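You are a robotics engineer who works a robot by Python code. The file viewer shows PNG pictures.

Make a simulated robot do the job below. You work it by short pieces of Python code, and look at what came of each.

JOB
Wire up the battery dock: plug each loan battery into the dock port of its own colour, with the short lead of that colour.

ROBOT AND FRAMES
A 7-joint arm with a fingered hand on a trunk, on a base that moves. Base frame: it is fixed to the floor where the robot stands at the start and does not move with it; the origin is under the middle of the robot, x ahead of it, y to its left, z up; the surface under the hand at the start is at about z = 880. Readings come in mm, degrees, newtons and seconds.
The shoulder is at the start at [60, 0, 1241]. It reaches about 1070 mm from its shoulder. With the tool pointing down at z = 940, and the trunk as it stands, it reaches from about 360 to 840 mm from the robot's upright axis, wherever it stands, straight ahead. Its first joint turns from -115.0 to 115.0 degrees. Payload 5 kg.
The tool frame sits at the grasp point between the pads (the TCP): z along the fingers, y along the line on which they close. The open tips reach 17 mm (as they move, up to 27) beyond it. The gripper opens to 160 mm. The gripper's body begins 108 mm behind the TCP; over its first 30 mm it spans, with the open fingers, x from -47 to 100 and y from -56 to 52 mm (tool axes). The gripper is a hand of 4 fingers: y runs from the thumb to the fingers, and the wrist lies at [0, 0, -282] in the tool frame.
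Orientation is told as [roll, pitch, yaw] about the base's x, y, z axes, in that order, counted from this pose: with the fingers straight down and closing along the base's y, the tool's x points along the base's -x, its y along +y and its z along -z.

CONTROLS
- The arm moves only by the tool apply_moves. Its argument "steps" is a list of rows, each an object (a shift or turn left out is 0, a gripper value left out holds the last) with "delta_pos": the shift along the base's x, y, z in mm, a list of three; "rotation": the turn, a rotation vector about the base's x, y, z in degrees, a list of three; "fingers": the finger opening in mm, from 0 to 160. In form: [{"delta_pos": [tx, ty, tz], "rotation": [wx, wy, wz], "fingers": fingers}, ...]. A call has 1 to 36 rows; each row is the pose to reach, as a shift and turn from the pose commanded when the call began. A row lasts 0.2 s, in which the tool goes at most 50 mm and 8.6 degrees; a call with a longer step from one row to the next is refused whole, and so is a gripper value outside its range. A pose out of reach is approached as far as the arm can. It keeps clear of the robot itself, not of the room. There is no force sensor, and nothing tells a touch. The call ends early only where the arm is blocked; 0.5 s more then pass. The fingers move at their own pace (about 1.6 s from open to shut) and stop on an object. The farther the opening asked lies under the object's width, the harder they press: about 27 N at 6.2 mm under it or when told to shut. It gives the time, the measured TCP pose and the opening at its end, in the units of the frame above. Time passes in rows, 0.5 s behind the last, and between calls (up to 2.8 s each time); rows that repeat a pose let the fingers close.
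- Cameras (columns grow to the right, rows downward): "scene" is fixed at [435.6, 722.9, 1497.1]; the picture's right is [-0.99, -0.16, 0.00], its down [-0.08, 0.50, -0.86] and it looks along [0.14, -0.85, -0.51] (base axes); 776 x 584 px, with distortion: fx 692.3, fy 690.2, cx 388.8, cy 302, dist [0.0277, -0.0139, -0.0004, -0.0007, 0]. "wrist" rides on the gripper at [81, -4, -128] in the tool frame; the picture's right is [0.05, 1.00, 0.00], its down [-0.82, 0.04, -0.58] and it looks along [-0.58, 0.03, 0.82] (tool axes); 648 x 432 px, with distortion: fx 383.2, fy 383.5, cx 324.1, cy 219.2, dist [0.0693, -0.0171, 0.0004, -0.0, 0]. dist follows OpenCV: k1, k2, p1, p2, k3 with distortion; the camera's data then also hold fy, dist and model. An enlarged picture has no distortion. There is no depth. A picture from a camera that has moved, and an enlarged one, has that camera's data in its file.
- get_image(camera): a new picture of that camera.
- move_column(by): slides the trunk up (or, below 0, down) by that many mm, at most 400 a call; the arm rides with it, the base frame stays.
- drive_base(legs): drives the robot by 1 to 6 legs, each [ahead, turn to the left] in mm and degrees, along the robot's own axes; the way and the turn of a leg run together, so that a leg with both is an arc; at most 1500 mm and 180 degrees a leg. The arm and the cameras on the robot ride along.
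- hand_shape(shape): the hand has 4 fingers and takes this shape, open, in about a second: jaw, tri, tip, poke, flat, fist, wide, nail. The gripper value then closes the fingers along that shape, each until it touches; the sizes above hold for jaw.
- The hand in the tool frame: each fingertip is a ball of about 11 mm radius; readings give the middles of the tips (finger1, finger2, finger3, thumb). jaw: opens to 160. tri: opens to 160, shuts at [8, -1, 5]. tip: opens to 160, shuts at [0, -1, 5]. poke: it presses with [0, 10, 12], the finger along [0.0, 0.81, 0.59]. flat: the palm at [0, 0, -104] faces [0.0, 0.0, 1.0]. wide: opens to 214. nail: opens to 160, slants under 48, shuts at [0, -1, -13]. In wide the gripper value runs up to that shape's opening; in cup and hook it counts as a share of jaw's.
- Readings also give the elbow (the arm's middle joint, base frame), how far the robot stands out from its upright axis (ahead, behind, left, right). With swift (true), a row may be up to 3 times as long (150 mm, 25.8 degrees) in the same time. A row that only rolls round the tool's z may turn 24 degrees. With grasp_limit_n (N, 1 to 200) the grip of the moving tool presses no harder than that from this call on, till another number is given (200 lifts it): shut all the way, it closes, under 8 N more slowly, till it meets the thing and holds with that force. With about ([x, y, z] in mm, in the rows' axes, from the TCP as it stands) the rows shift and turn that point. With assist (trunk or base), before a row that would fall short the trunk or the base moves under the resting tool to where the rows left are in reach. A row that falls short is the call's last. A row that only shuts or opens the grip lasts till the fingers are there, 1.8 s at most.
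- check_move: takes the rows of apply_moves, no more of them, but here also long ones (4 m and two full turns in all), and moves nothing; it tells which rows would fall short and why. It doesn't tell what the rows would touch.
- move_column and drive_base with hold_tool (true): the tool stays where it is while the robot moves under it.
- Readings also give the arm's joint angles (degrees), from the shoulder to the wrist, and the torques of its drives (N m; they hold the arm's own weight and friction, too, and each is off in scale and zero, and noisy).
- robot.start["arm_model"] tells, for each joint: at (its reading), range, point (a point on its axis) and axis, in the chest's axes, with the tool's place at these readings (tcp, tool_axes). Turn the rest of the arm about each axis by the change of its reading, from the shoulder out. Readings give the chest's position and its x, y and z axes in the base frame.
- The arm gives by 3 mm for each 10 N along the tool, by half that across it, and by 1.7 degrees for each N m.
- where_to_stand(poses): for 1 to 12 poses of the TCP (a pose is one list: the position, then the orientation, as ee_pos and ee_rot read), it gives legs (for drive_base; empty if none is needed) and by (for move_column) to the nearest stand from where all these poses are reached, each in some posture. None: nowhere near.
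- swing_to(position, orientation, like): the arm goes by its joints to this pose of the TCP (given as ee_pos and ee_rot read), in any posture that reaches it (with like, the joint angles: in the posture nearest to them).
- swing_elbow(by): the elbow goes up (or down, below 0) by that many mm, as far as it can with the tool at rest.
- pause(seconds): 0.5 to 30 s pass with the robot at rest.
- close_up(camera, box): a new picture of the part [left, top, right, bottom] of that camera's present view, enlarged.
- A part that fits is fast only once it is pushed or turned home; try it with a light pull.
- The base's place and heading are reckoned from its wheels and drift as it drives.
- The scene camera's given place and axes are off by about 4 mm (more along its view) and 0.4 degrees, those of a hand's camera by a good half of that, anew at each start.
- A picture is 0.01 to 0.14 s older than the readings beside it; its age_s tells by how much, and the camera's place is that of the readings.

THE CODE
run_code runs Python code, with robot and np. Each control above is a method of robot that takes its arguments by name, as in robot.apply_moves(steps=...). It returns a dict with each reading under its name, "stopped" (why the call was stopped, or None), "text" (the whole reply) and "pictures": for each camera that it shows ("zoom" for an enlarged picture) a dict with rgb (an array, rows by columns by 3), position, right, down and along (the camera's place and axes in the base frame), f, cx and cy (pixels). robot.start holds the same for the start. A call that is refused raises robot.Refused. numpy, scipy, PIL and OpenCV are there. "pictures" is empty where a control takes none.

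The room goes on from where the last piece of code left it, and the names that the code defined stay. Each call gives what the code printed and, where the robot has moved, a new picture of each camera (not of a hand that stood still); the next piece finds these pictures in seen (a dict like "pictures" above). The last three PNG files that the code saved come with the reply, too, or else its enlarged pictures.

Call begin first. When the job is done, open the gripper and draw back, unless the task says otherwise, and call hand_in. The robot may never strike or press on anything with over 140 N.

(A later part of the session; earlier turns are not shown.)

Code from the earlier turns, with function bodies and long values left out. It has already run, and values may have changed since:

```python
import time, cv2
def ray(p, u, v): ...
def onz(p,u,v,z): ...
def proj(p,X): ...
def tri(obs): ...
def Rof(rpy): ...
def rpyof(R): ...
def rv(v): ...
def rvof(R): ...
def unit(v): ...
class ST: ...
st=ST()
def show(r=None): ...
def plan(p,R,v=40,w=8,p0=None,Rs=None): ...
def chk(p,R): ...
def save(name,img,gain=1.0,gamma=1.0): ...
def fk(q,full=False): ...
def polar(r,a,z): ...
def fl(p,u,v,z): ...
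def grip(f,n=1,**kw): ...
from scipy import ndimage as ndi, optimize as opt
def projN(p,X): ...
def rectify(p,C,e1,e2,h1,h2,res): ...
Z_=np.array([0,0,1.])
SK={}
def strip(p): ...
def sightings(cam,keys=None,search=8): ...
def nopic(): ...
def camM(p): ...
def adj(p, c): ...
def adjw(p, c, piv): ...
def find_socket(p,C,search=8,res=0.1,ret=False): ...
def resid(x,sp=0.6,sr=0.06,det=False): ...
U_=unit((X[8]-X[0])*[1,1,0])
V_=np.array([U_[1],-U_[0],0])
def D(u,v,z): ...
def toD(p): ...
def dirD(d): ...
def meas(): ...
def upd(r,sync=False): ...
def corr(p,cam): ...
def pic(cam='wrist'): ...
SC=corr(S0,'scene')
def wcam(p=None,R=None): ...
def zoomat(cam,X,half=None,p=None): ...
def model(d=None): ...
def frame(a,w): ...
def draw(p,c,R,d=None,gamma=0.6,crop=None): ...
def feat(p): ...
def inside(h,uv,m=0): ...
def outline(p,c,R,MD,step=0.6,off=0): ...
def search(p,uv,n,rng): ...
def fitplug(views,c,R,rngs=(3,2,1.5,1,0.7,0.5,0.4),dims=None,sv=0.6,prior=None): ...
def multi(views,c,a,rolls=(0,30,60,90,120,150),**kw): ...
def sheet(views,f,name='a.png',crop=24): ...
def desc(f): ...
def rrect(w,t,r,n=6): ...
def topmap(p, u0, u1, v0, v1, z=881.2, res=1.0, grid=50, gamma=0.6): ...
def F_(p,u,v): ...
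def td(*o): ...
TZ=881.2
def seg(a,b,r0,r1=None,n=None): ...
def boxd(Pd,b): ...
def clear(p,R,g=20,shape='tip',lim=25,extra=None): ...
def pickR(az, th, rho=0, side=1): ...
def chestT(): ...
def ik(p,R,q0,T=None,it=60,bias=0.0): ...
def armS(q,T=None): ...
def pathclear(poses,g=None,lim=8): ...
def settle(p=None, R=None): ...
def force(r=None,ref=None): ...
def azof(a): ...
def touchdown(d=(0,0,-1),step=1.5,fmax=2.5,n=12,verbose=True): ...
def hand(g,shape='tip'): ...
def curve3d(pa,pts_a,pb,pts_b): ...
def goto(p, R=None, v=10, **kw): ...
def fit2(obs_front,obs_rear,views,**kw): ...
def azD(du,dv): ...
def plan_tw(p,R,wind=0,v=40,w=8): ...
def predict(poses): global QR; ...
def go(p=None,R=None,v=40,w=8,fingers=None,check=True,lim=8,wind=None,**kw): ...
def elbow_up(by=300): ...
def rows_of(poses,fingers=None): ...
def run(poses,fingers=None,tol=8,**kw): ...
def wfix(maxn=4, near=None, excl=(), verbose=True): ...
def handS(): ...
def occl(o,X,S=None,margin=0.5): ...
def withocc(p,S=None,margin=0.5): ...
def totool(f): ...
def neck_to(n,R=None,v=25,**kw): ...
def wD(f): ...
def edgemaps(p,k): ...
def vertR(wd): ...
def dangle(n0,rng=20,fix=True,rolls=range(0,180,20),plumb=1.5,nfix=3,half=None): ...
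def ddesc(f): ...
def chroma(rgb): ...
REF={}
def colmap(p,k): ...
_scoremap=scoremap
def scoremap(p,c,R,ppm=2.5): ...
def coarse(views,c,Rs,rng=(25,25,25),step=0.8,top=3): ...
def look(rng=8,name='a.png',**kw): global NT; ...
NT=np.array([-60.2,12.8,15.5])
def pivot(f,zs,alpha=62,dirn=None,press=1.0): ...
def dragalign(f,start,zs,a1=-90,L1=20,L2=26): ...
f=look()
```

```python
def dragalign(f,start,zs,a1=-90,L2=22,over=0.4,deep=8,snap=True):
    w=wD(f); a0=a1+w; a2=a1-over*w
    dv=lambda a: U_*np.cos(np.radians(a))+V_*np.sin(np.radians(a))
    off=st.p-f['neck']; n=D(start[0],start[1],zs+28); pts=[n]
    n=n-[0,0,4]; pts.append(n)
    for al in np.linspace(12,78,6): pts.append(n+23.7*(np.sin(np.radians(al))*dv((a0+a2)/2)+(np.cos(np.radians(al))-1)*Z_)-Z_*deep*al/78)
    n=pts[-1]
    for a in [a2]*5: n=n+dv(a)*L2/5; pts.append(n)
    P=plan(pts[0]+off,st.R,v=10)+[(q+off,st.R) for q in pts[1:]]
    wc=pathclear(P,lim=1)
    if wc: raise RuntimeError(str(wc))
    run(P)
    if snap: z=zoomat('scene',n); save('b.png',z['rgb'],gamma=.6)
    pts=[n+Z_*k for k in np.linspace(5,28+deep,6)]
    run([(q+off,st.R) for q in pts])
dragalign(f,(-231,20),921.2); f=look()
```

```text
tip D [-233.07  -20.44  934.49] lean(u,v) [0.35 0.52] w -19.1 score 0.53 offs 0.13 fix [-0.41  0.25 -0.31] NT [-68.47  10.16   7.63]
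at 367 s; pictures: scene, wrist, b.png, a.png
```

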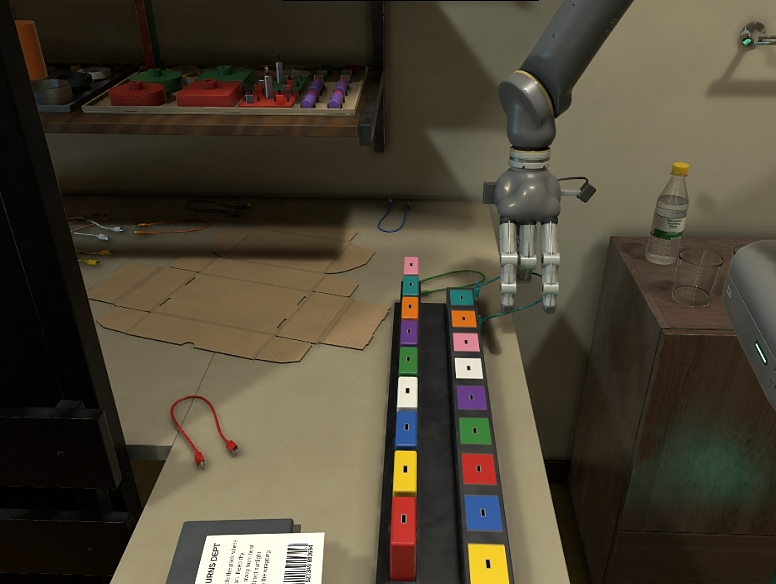

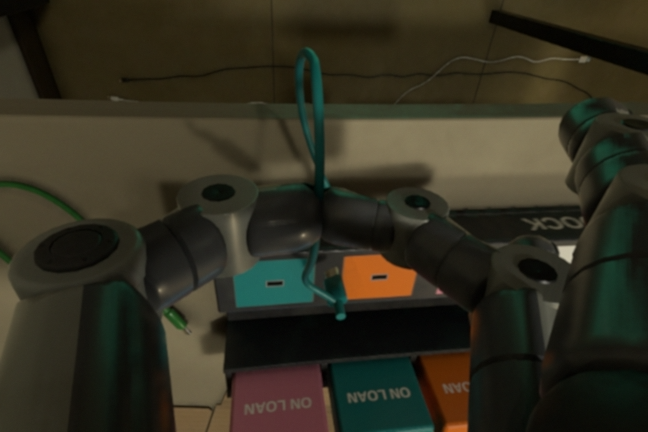

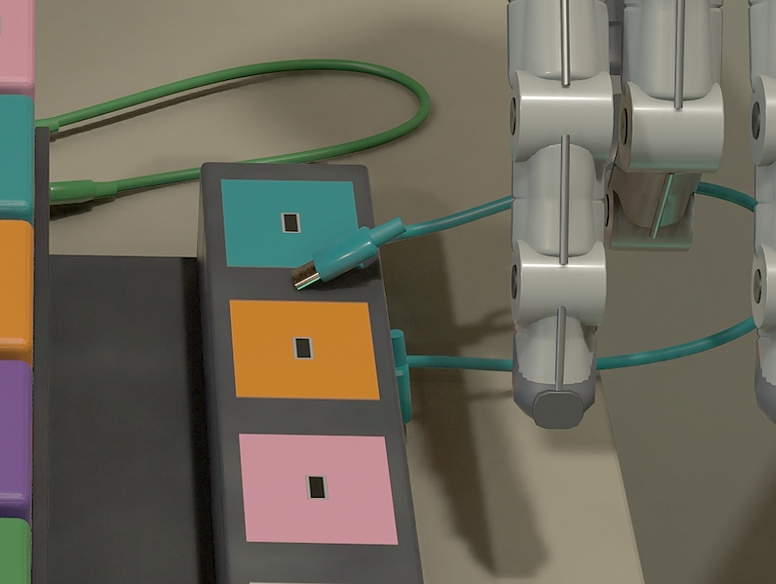

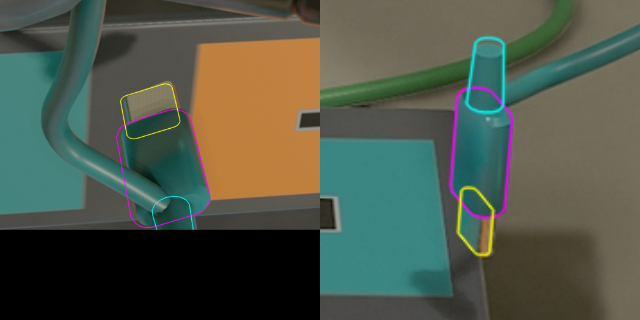

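```python
dragalign(f,(-233,20),921.2,a1=-82,over=0,snap=False); f=look(name=None)
if abs(wD(f))<8:
    go(p=st.p+(SK['Pteal']+[0,0,8]-f['tip']),v=8,lim=1); f=look()
```

```text
tip D [-232.39  -25.53  933.59] lean(u,v) [ 0.26 -0.35] w 7.2 score 0.51 offs 0.28 fix [ 0.04 -0.42  0.95] NT [-69.77   9.51   8.2 ]
tip D [-261.2     0.92  928.59] lean(u,v) [ 0.05 -0.16] w 11.7 score 0.48 offs 0.08 fix [-1.14  0.96 -0.66] NT [-68.53  11.13   6.88]
at 375 s; pictures: scene, wrist, a.png
```

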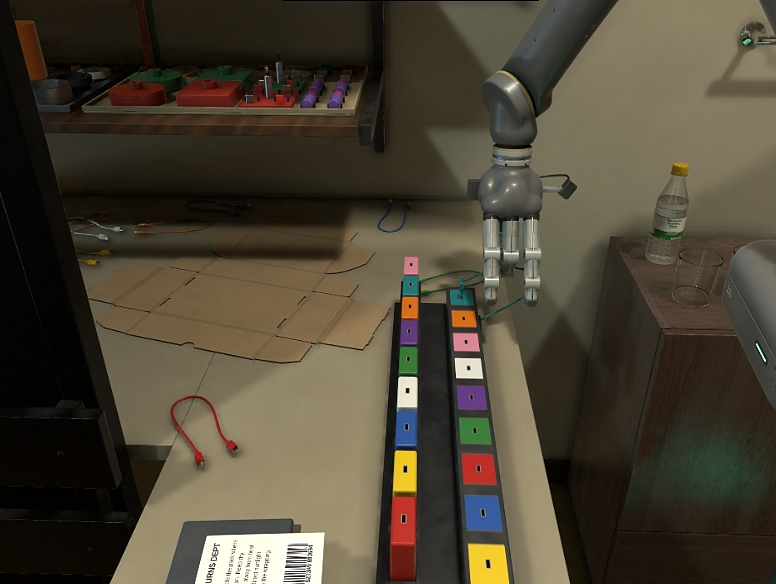

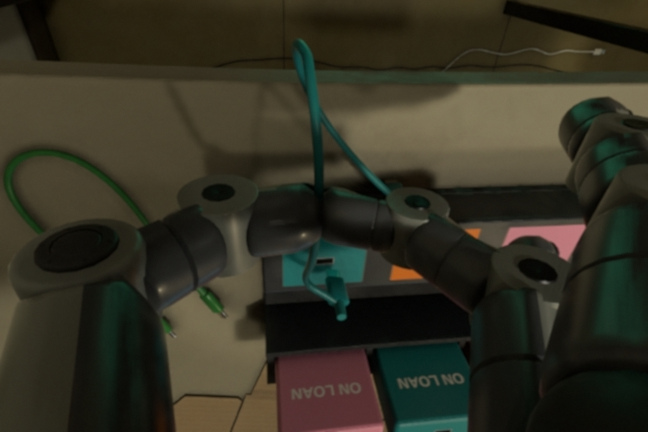

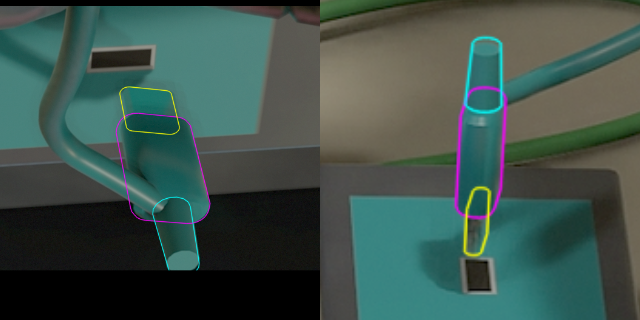

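```python
def nudge(d,v=4): return run(plan(st.p+np.array(d,float),st.R,v=v))
for h in (3.5,2.0,1.5):
    e=SK['Pteal']+[0,0,h]-f['tip']; nudge(e); f=look(rng=5,name=None,nfix=2)
sheet(st.V,f,'a.png')
```

```text
tip D [-265.74   -0.15  927.  ] lean(u,v) [0.09 0.03] w 11.7 score 0.47 offs 0.12 fix [-0.44  0.84 -0.13] NT [-70.33   8.8    4.06]
tip D [-265.25   -2.53  921.82] lean(u,v) [0.12 0.41] w 41.8 score 0.45 offs 0.43 fix [0.15 1.02 0.45] NT [-65.54   8.86   5.06]
tip D [-265.22    0.01  921.31] lean(u,v) [-2.92 -1.88] w 20.3 score 0.44 offs 0.19 fix [-1.08  0.87 -0.66] NT [-69.49   9.24   6.35]
at 378 s; pictures: scene, wrist, a.png
```

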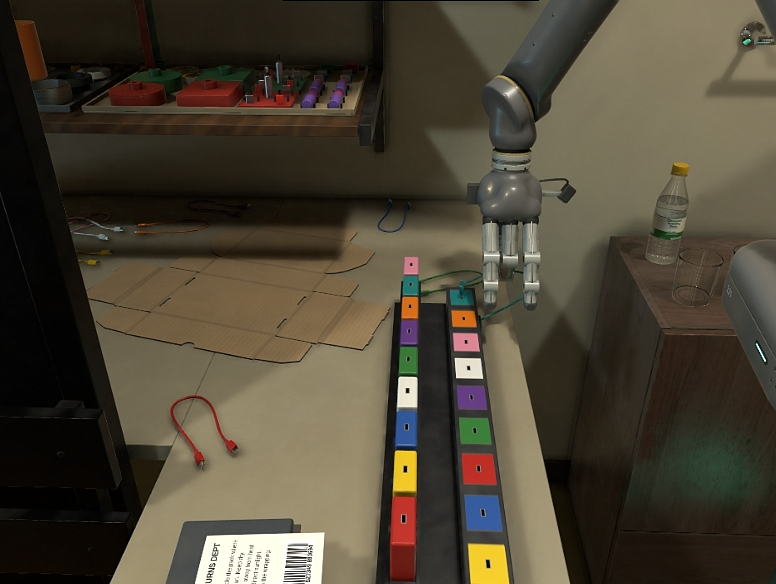

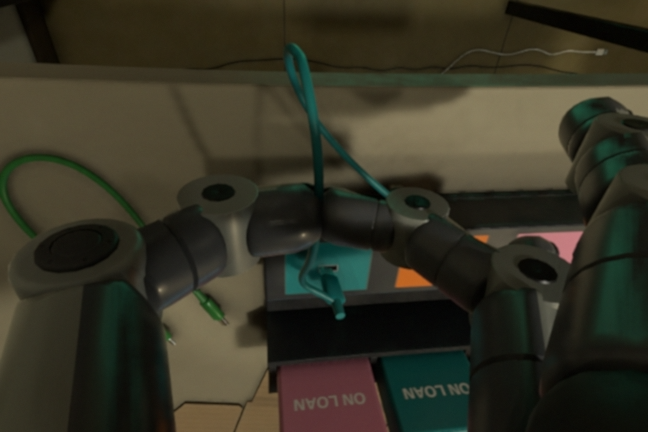

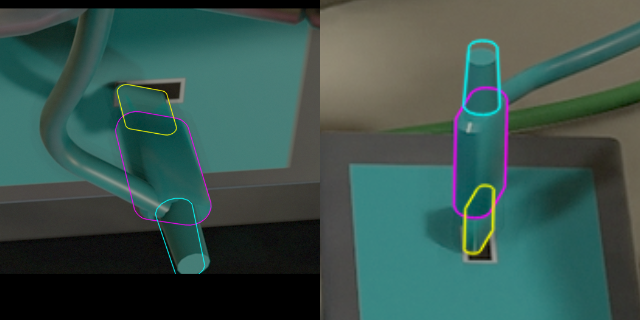

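```python
def crop(p,X,mm=20,size=400,gamma=0.6):
    u,v=projN(p,X)[0]; s=mm*p['f']/np.dot(X-p['position'],p['along']); h=size/2
    Mx=np.array([[h/s,0,h-u*h/s],[0,h/s,h-v*h/s]]); im=cv2.warpAffine(p['rgb'],Mx,(size,size),flags=cv2.INTER_CUBIC)
    g=(im/255.)**gamma; return (255*np.clip(g/max(np.percentile(g,99.5),0.3),0,1)).astype(np.uint8)
def both(X,mm=20,size=360): return np.hstack([crop(zoomat('wrist',X),X,mm,size),crop(zoomat('scene',X),X,mm,size)])
X=SK['Pteal']+[0,0,10]; i0=both(X)
p0=st.p+U_*1.0; P=[(p0+U_*1.5*np.cos(t*1.3)+V_*1.5*np.sin(t*1.3)-Z_*t*0.6,st.R) for t in range(14)]+[(p0-Z_*8,st.R)]
run(P); i1=both(X); save('a.png',np.vstack([i0,i1]))
```

```text
at 381 s; pictures: scene, wrist, a.png
```

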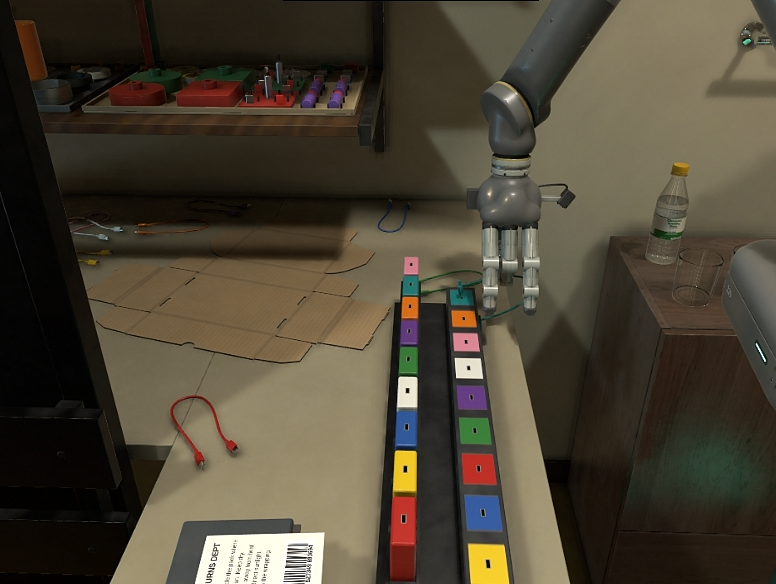

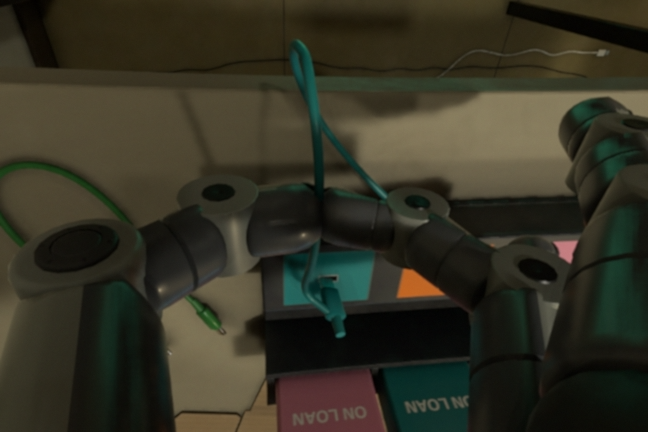

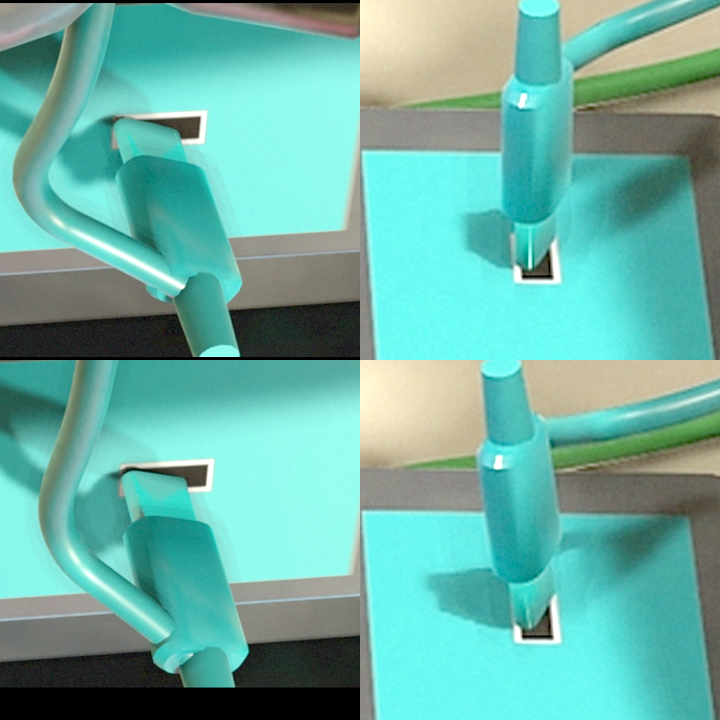

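```python
nudge(Z_*10); i0=both(X); f=look(rng=4,name=None,nfix=2)
e=SK['Pteal']+[0,0,1.5]-f['tip']; print(dirD(e)); nudge(e); i1=both(X);f=look(rng=4,name=None,nfix=2)
save('a.png',np.vstack([i0,i1]))
```

```text
tip D [-265.36    0.8   921.37] lean(u,v) [-1.34 -3.73] w 22.1 score 0.35 offs 0.29 fix [-0.35  0.45 -0.17] NT [-67.16   7.74  10.13]
[ 1.36 -0.8   1.33]
tip D [-265.44   -0.02  921.75] lean(u,v) [-2.15 -3.75] w 19.6 score 0.45 offs 0.15 fix [-0.56  1.37 -0.11] NT [-67.17   6.62   9.58]
at 383 s; pictures: scene, wrist, a.png
```

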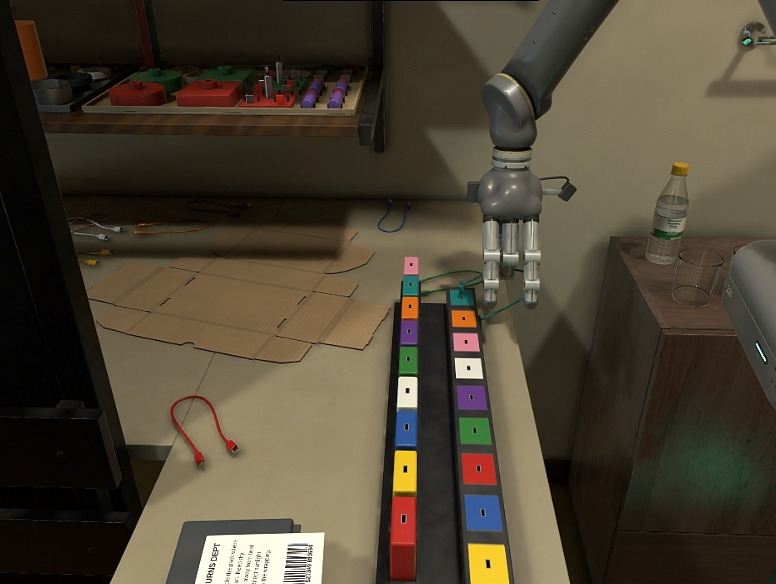

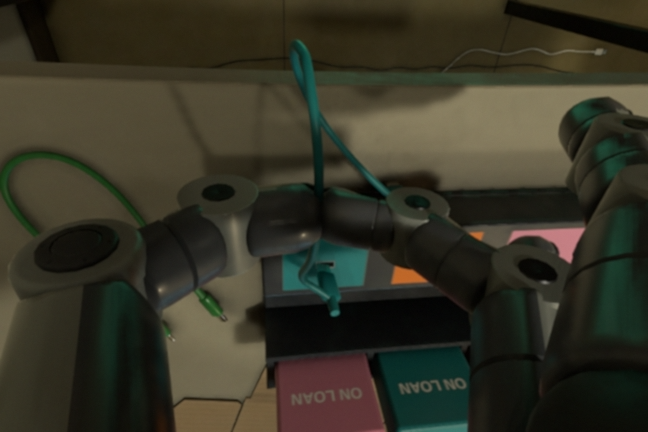

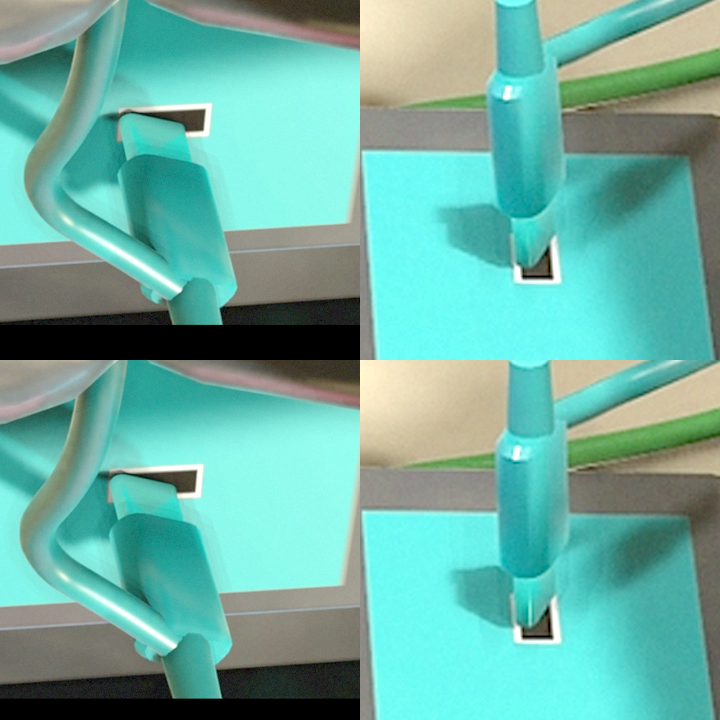

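```python
nudge(Z_*30,v=10); go(p=D(-200,-60,1120),v=25); go(p=D(-72,0,1130),v=25); R=pickR(187,0,10)
go(p=D(-72,20,1060),R=R,v=20); go(p=D(-72,68,1020),v=15); f=look(rng=14,half=70,name=None)
print(clear(D(-72,68,987),R,0,'nail'))
goto(D(-72,68,990),v=8,lim=0); f=look(rng=10,half=70)
H4=zoomat('scene',D(-66,70,960),110); save('b.png',H4['rgb'],gamma=.6)
```

```text
tip D [-65.59 128.11 975.4 ] lean(u,v) [-0.21  0.15] w 85.5 score 0.47 offs 0.17 fix [ 1.09 -0.24 -0.71] NT [-58.47   5.87  20.26]
[(5.6, 'thumb', 'bats'), (8.4, 'outer', 'bats'), (9.5, 'finger', 'bats')]
wfix: no socket
tip D [-70.   125.03 941.28] lean(u,v) [ 0.41 -0.46] w 47.5 score 0.40 offs 0.38 fix [ 1.09 -0.24 -0.71] NT [-54.83  -2.06  22.29]
at 396 s; pictures: scene, wrist, a.png, b.png
```

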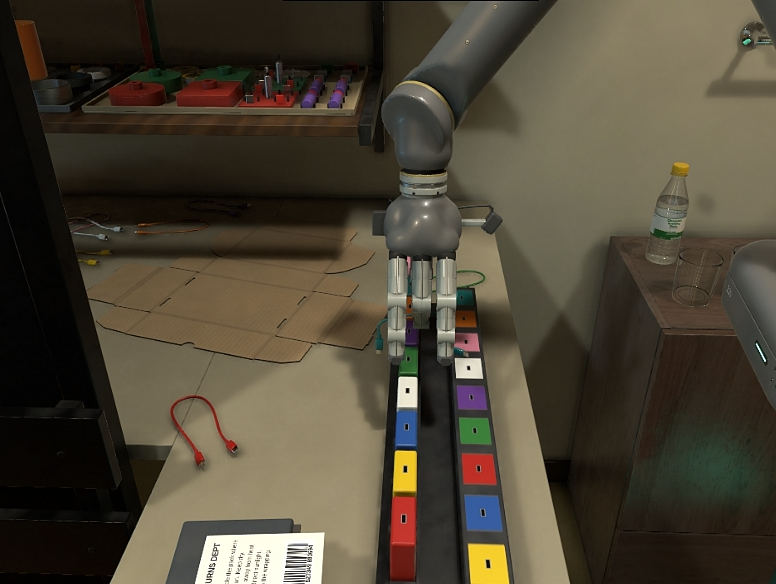

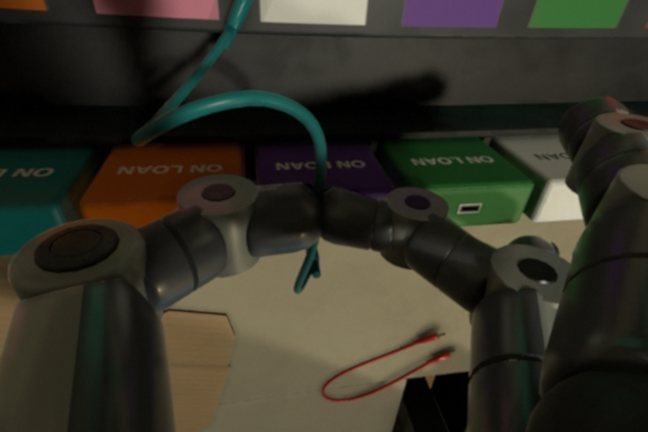

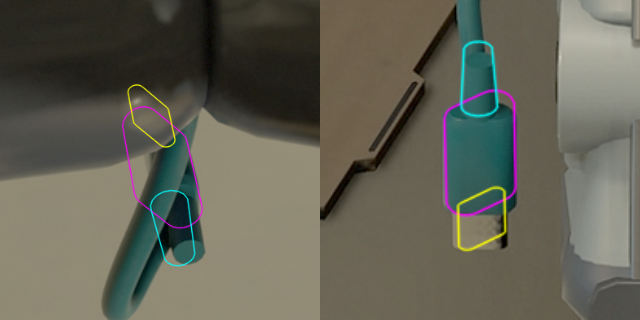

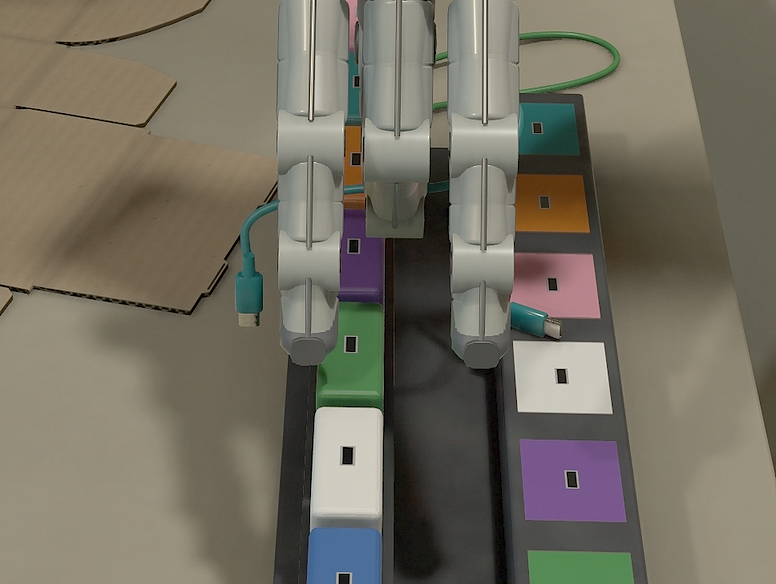

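```python
goto(D(-66,74,985.5),v=4,check=False); r=grip(14,2,grasp_limit_n=20); go(p=st.p+[0,0,40],v=10,check=False); go(p=D(-66,120,1060),R=pickR(187,0,0),fingers=60)
H4=zoomat('scene',D(-66,70,960),110); save('b.png',H4['rgb'],gamma=.6)
```

```text
at 402 s; pictures: scene, wrist, b.png
```

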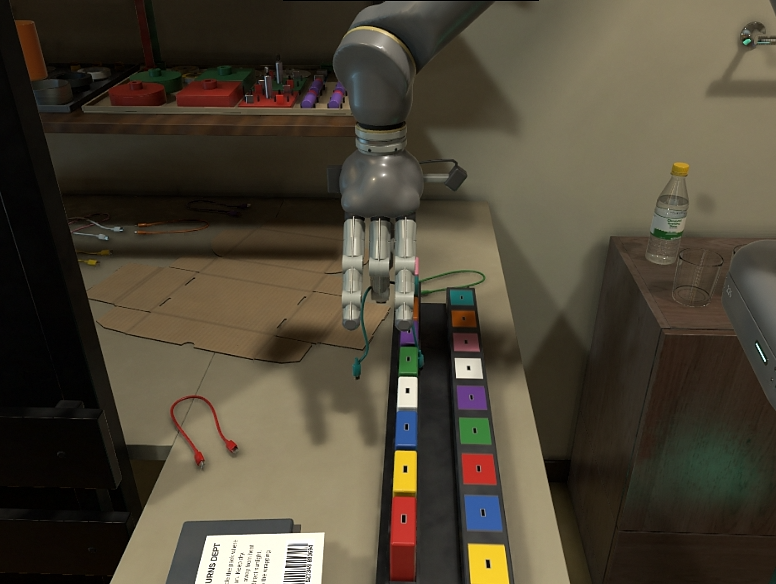

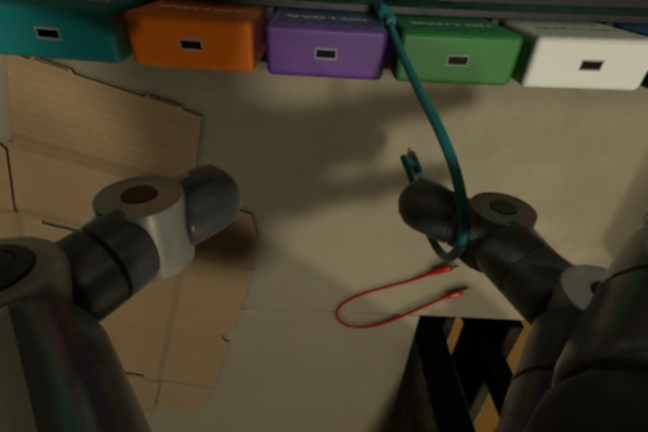

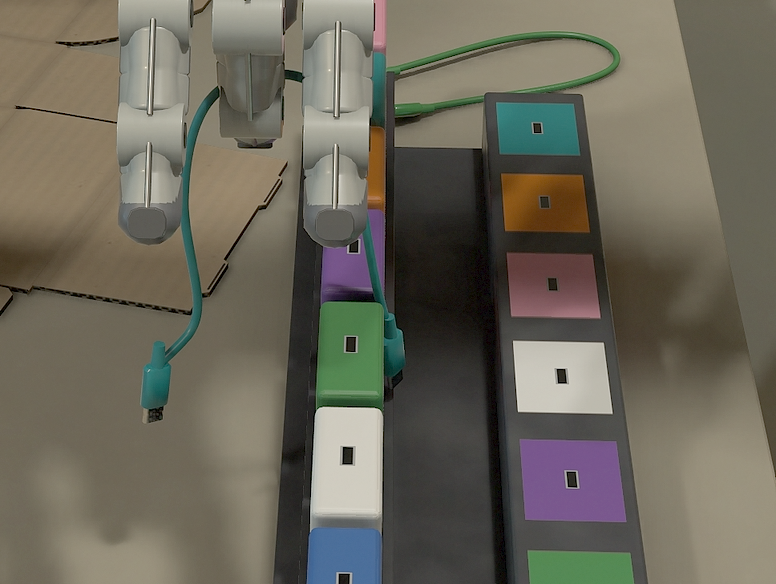

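```python
go(p=st.p+[0,0,90],v=15); go(p=D(-60,230,1150),v=20)
H4=zoomat('scene',st.p+[0,0,-70],120); save('a.png',H4['rgb'],gamma=.6)
go(p=D(-60,230,1030),v=20); go(p=D(-100,230,970),v=15); go(p=D(-140,230,925),v=12)
H4=zoomat('scene',D(-60,230,900),120); save('b.png',H4['rgb'],gamma=.6)
```

```text
at 414 s; pictures: scene, wrist, a.png, b.png
```

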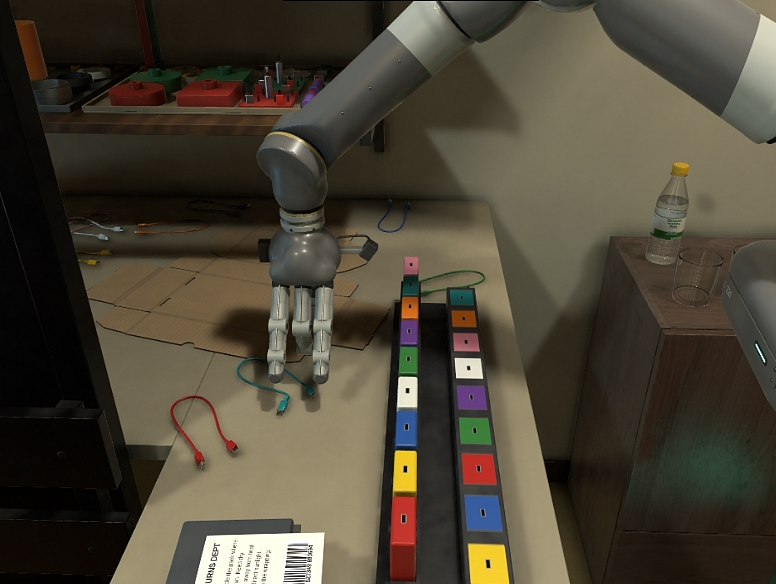

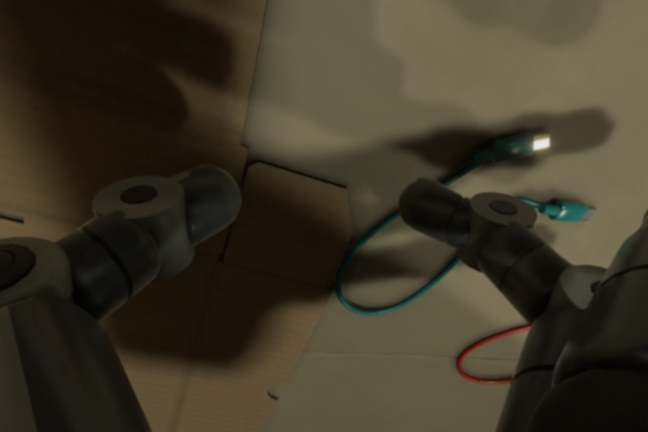

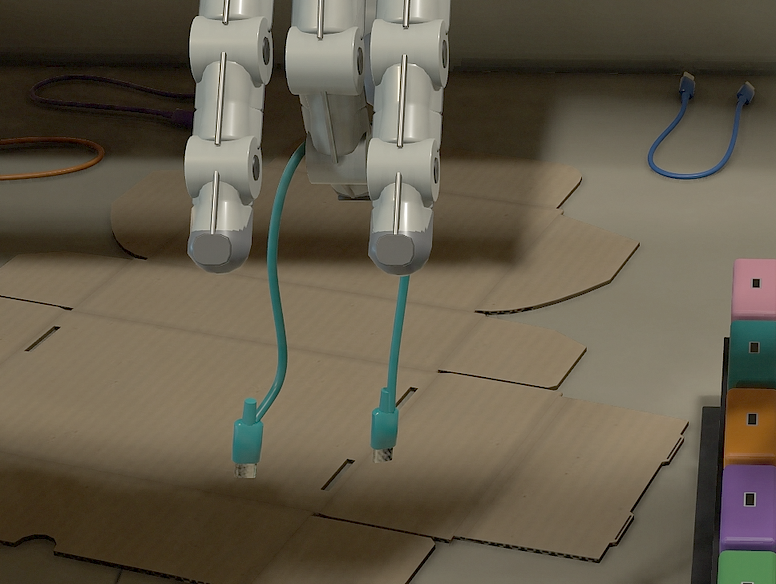

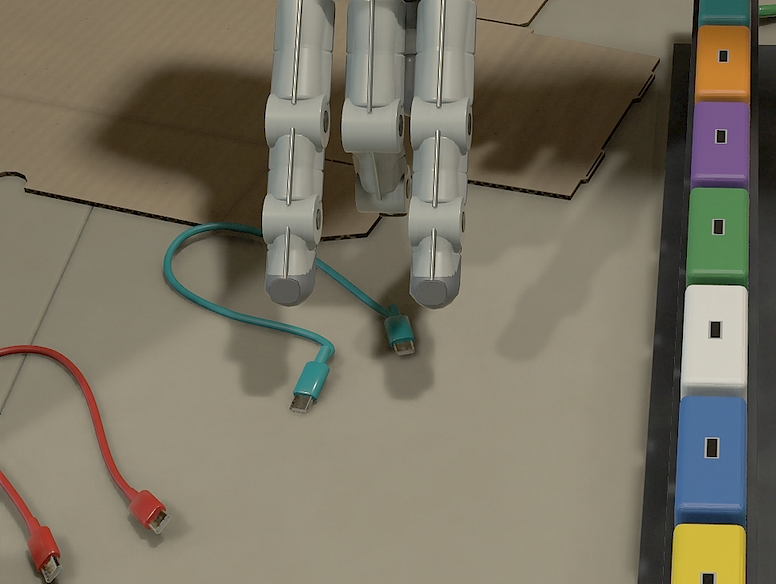

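```python
def flatR(az,roll=0,el=0):
    a=np.array([np.cos(np.radians(az))*np.cos(np.radians(el)),np.sin(np.radians(az))*np.cos(np.radians(el)),np.sin(np.radians(el))]); return frame(a,np.cross(a,Z_))@rv([0,0,roll])
def locate(c,az,rng=8,daz=(-24,-16,-8,0,8,16,24),rolls=(0,),cams=('wrist','scene'),zr=3,name='a.png',half=None,extra=(),flat=None):
    V=[withocc(zoomat(cam,c-7*flatR(az)[:,2],half if cam=='wrist' else None)) for cam in cams]+list(extra)
    cs=coarse(V,c,[flatR(az+d,r) for d in daz for r in rolls],(rng,rng,zr),step=0.6,top=3)
    pr=None
    if flat is not None: pr=lambda cc,RR: np.r_[(cc[2]-flat-2.9)/0.3,np.degrees(RR[2,2])/1.0,np.degrees(RR[2,0])/2.0]
    res=sorted([fitplug(V,cc,R,rngs=(1.5,1,.7,.5,.4),prior=pr) for s,cc,R in cs],key=lambda f:-f['score']); f=res[0]
    print(desc(f),'offs',f['offs'][0])
    if name: sheet(V,f,name)
    st.f=f; st.V=V; return f
c0=onz(H4,305,396,TZ+3); c1=onz(H4,318,366,TZ+3); az=azof(c0-c1); print(toD(c0),az)
go(p=D(-110,240,1000),fingers=18); R=pickR(az,30,5)
go(p=c0+[0,0,120],R=R); go(p=c0+[0,0,35],v=25)
f=locate(c0,az)
```

```text
[ -6.84 258.15 884.2 ] 91.2005583983274
c [709.23  10.23 882.98] D [ -7.58 258.48 882.98] az 83.5 el -14.5 roll 14.4 score 0.61 offs [-0.55  1.18 -1.62]
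at 419 s; pictures: scene, wrist, a.png
```

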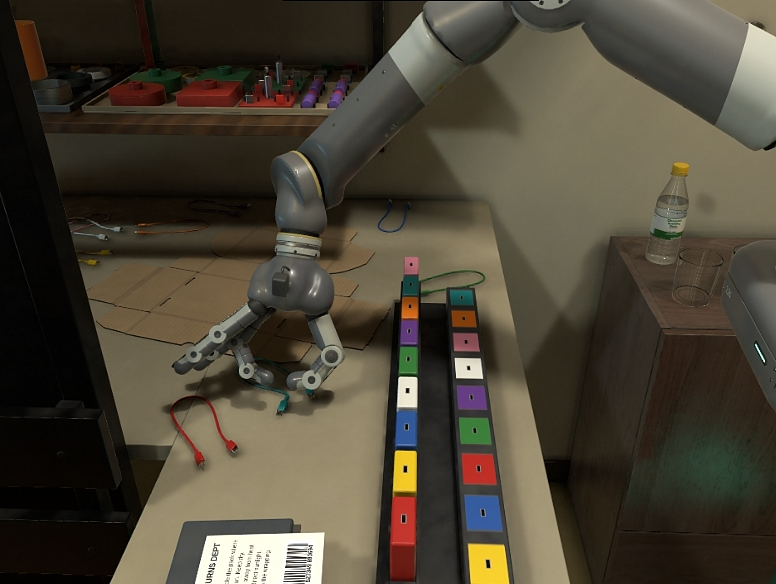

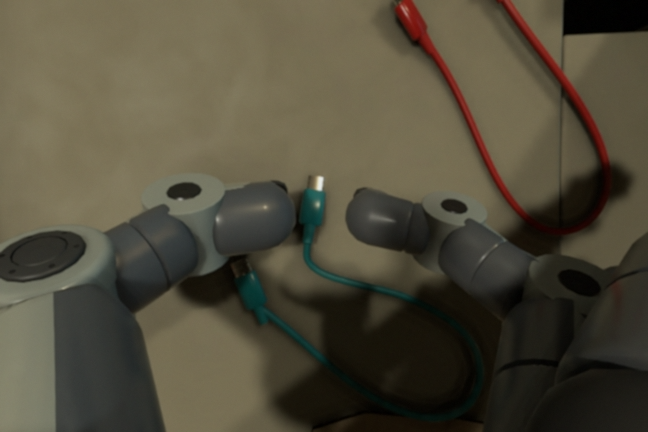

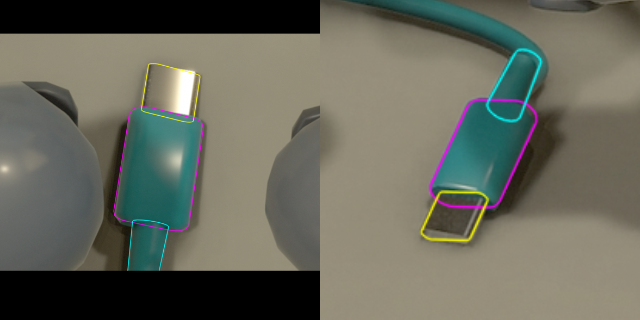

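```python
NP=np.array([0,-1.3,-2.5])
a=f['R'][:,2]; G=f['c']+f['offs'][0]-11.5*a; R=pickR(azof(a),30,5); print(toD(G))
G[2]=TZ+3.5; p=G-R@NP; print(clear(p,R,18,'nail'))
goto(p+[0,0,12],R,check=False); goto(p+[0,0,3],R,v=5,check=False); print(meas()[0]-p)
touchdown(step=1.2,fmax=1.5,n=6); print(meas()[0]-p)
i0=both(G,24)
r=grip(1,2,grasp_limit_n=8); print(r['finger_gap'],r['fingertips']); i1=both(G,24)
save('a.png',np.vstack([i0,i1]))
```

```text
[-17.17 255.47 884.24]
[(-0.9, 'outer', 'table'), (-0.3, 'thumb', 'table'), (3.5, 'finger', 'table'), (8.2, 'outer', 'table2')]
[-0.74  0.98  3.34]
  td 1.2 moved 0.8 F [-1.05  0.27  1.25]
  td 2.4 moved 2.4 F [-0.4  -0.08  0.83]
  td 3.6 moved 2.7 F [-1.4  -0.01  2.81]
[-0.44  0.18  0.64]
4.2 [[29.8, 110.8, -2.7], [-0.2, 11.3, -12.3], [-30.1, 116.1, -8.2], [0.6, -15.5, -14.3]]
at 424 s; pictures: scene, wrist, a.png
```

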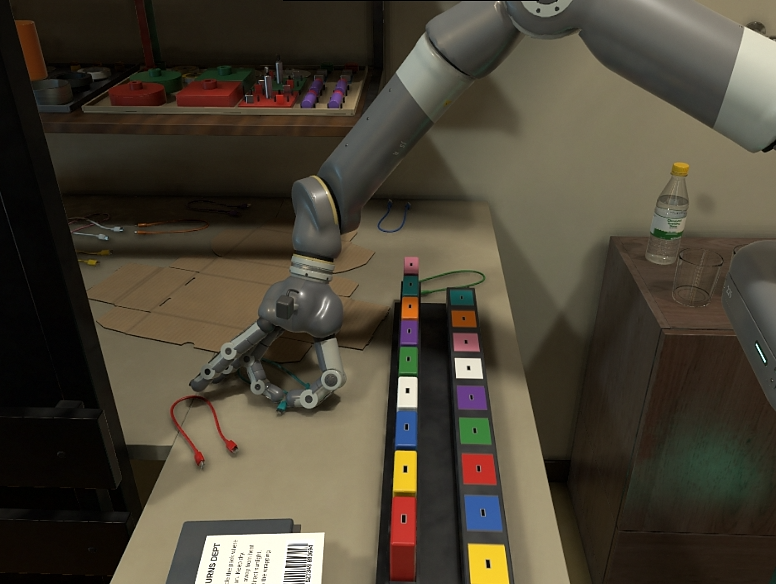

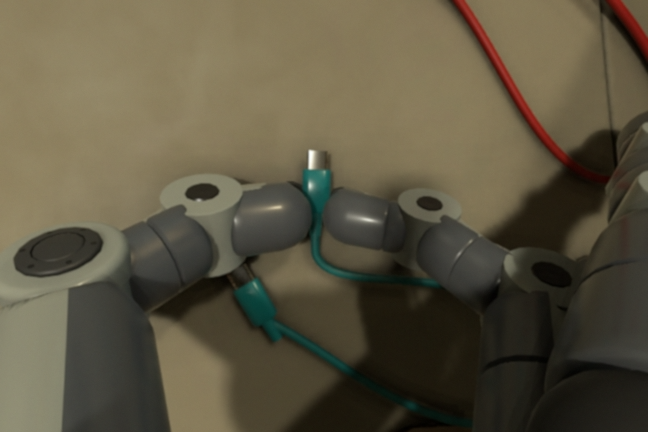

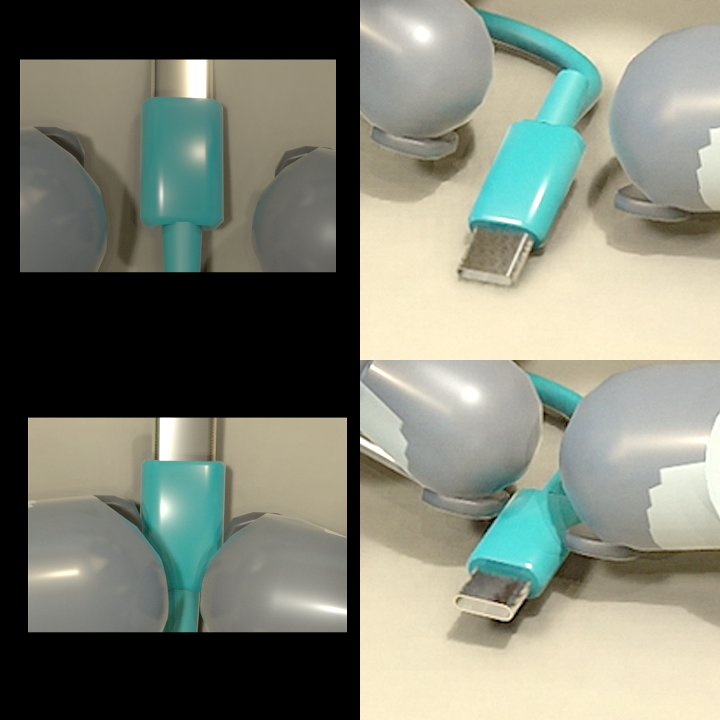

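```python
def inhand(ct,Rt,rng=3,name='a.png',angs=(0,),cams=('wrist','scene'),fix=False):
    pm,Rm=meas(); c=pm+Rm@ct; R=Rm@Rt
    V=[zoomat(cam,c-3*R[:,2],60 if cam=='wrist' else None) for cam in cams]
    if fix:
        x,n=wfix(3,verbose=False)
        if n: V[0]=adjw(V[0],x,pm); V[0]['sv']=0.2; st.fix=x[:3]
    else: V[0]['sv']=1.0
    V=[withocc(p,margin=0) for p in V]
    cs=coarse(V,c,[rv(Rm[:,1]*a)@R for a in angs],(rng,)*3,step=0.5,top=3)
    res=sorted([fitplug(V,cc,RR,rngs=(1.5,1,.7,.5,.4)) for s,cc,RR in cs],key=lambda f:-f['score']); f=res[0]
    ct=Rm.T@(f['c']+f['offs'][0]-(st.fix if fix else 0)-pm); Rt=Rm.T@f['R']; a=Rt[:,2]
    w=Rt[:,0]*np.sign(Rt[1,0])
    print(f"in hand c {ct} a {a} from z {np.degrees(np.arctan2(a[0],a[2])):.1f} skew {np.degrees(np.arcsin(a[1])):.1f} w {w} score {f['score']:.2f} offs {f['offs'][0]}")
    if name: sheet(V,f,name)
    st.f=f; st.V=V; return ct,Rt
go(p=st.p+[0,0,24],v=8,check=False); go(p=st.p+[0,0,60],v=15,check=False); print(st.last['finger_gap'],st.last['fingertips'])
a0=np.array([np.cos(np.radians(20)),0,np.sin(np.radians(20))])
CT,RT=inhand(NP+9.5*a0,frame(a0,np.array([0,1.,0])),angs=(-20,-10,0,10,20),rng=4)
```

```text
2.8 [[30.6, 107.3, -2.6], [0.0, 10.8, -10.8], [-30.6, 114.0, -5.6], [0.6, -15.5, -14.3]]
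in hand c [ 7.55 -2.94  4.54] a [ 0.93 -0.04  0.36] from z 69.0 skew -2.1 w [-0.02  0.99  0.17] score 0.54 offs [-0.84  0.79 -1.3 ]
at 427 s; pictures: scene, wrist, a.png
```

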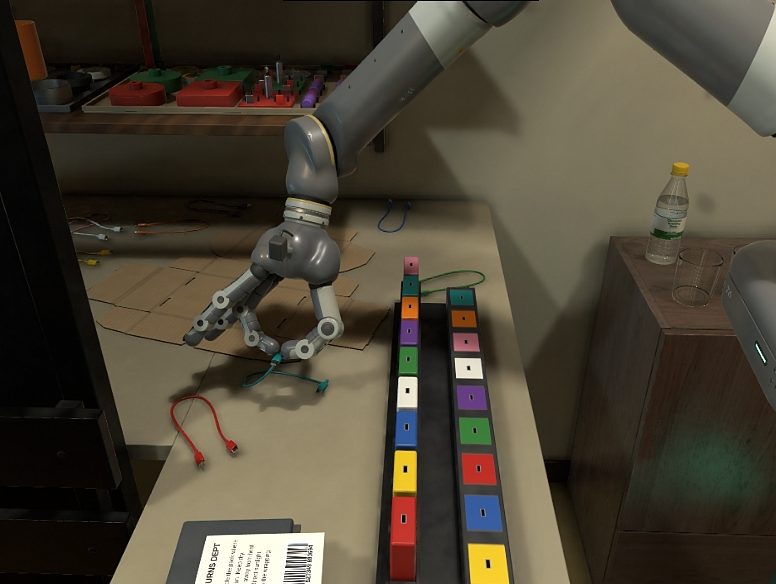

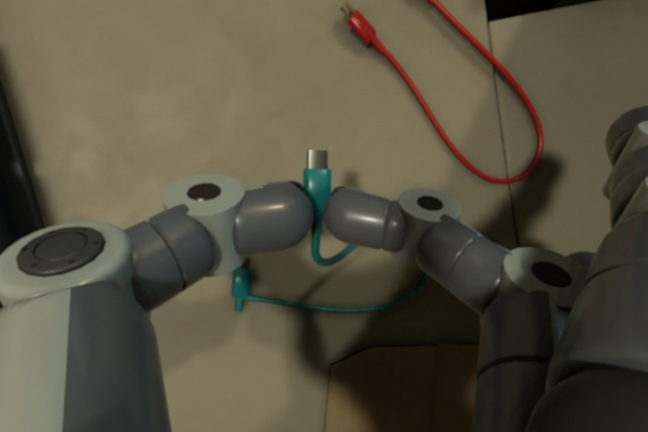

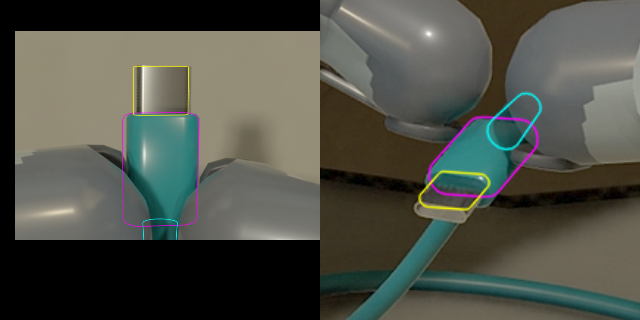

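```python
G0=D(-10,240,TZ+5); R=pickR(97,30,5)
goto(G0-R@NP+[0,0,20],R,v=15,check=False); goto(G0-R@NP+[0,0,1.5],R,v=6,check=False); grip(18,2,grasp_limit_n=20)
go(p=st.p+[0,0,30],v=10,check=False); R=pickR(97,40,7.5); go(p=G0-R@NP+[0,0,32],R=R,check=False)
f=locate(G0+U_*9-[0,0,2],97,rng=12)
```

```text
c [689.51  17.12 883.93] D [  1.68 239.76 883.93] az 98.3 el 5.4 roll 22.9 score 0.59 offs [-0.54 -0.09 -0.2 ]
at 433 s; pictures: scene, wrist, a.png
```

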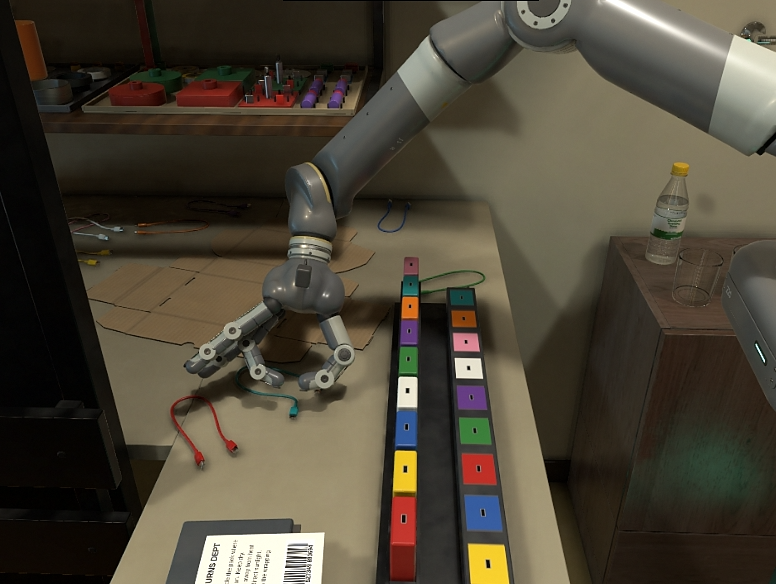

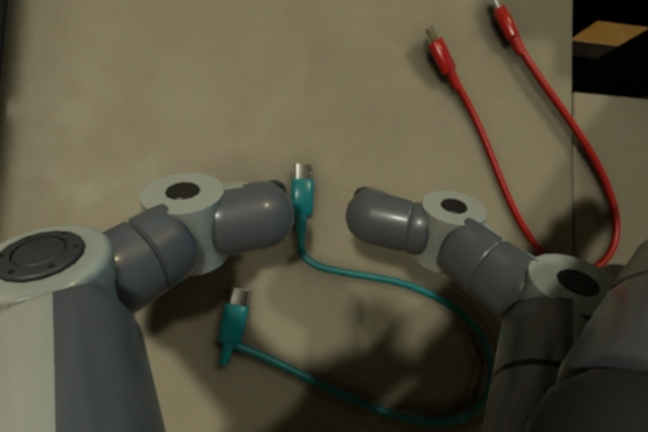

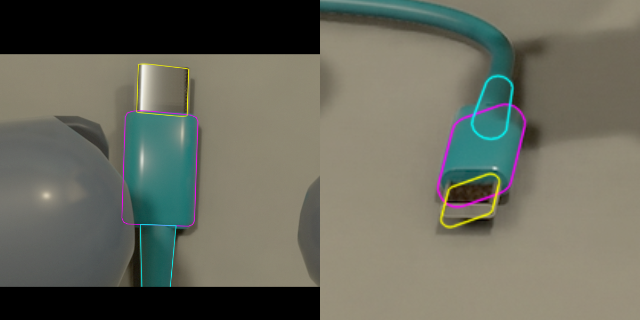

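```python
go(p=st.p+V_*-8+Z_*0,check=False)
c=f['c'].copy(); c[2]=TZ+2.9; a=flatR(98.3)[:,2]; wv=np.cross(a,Z_)
z=zoomat('wrist',c-7*a,70); im,uv=rectify(z,c-7*a,wv,-a,10,22,0.06)
im=(255*np.clip((im/255.)**0.6*1.2,0,1)).astype(np.uint8)
for k in range(-22,23,2): y=int((22+k)/0.06); cv2.line(im,(0,y),(12,y),(255,255,0),1)
for k in range(-10,11,1): x=int((10+k)/0.06); cv2.line(im,(x,0),(x,10),(255,255,0),1)
z2=zoomat('scene',c); im2=crop(z2,c,12,im.shape[0])
save('a.png',np.hstack([im,im2])); print(im.shape, dirD(unit(c-z['position'])), dirD(unit(c-z2['position'])))
```

```text
(734, 334, 3) [ 0.19  0.15 -0.97] [-0.75  0.17 -0.63]
at 433 s; pictures: scene, wrist, a.png
```

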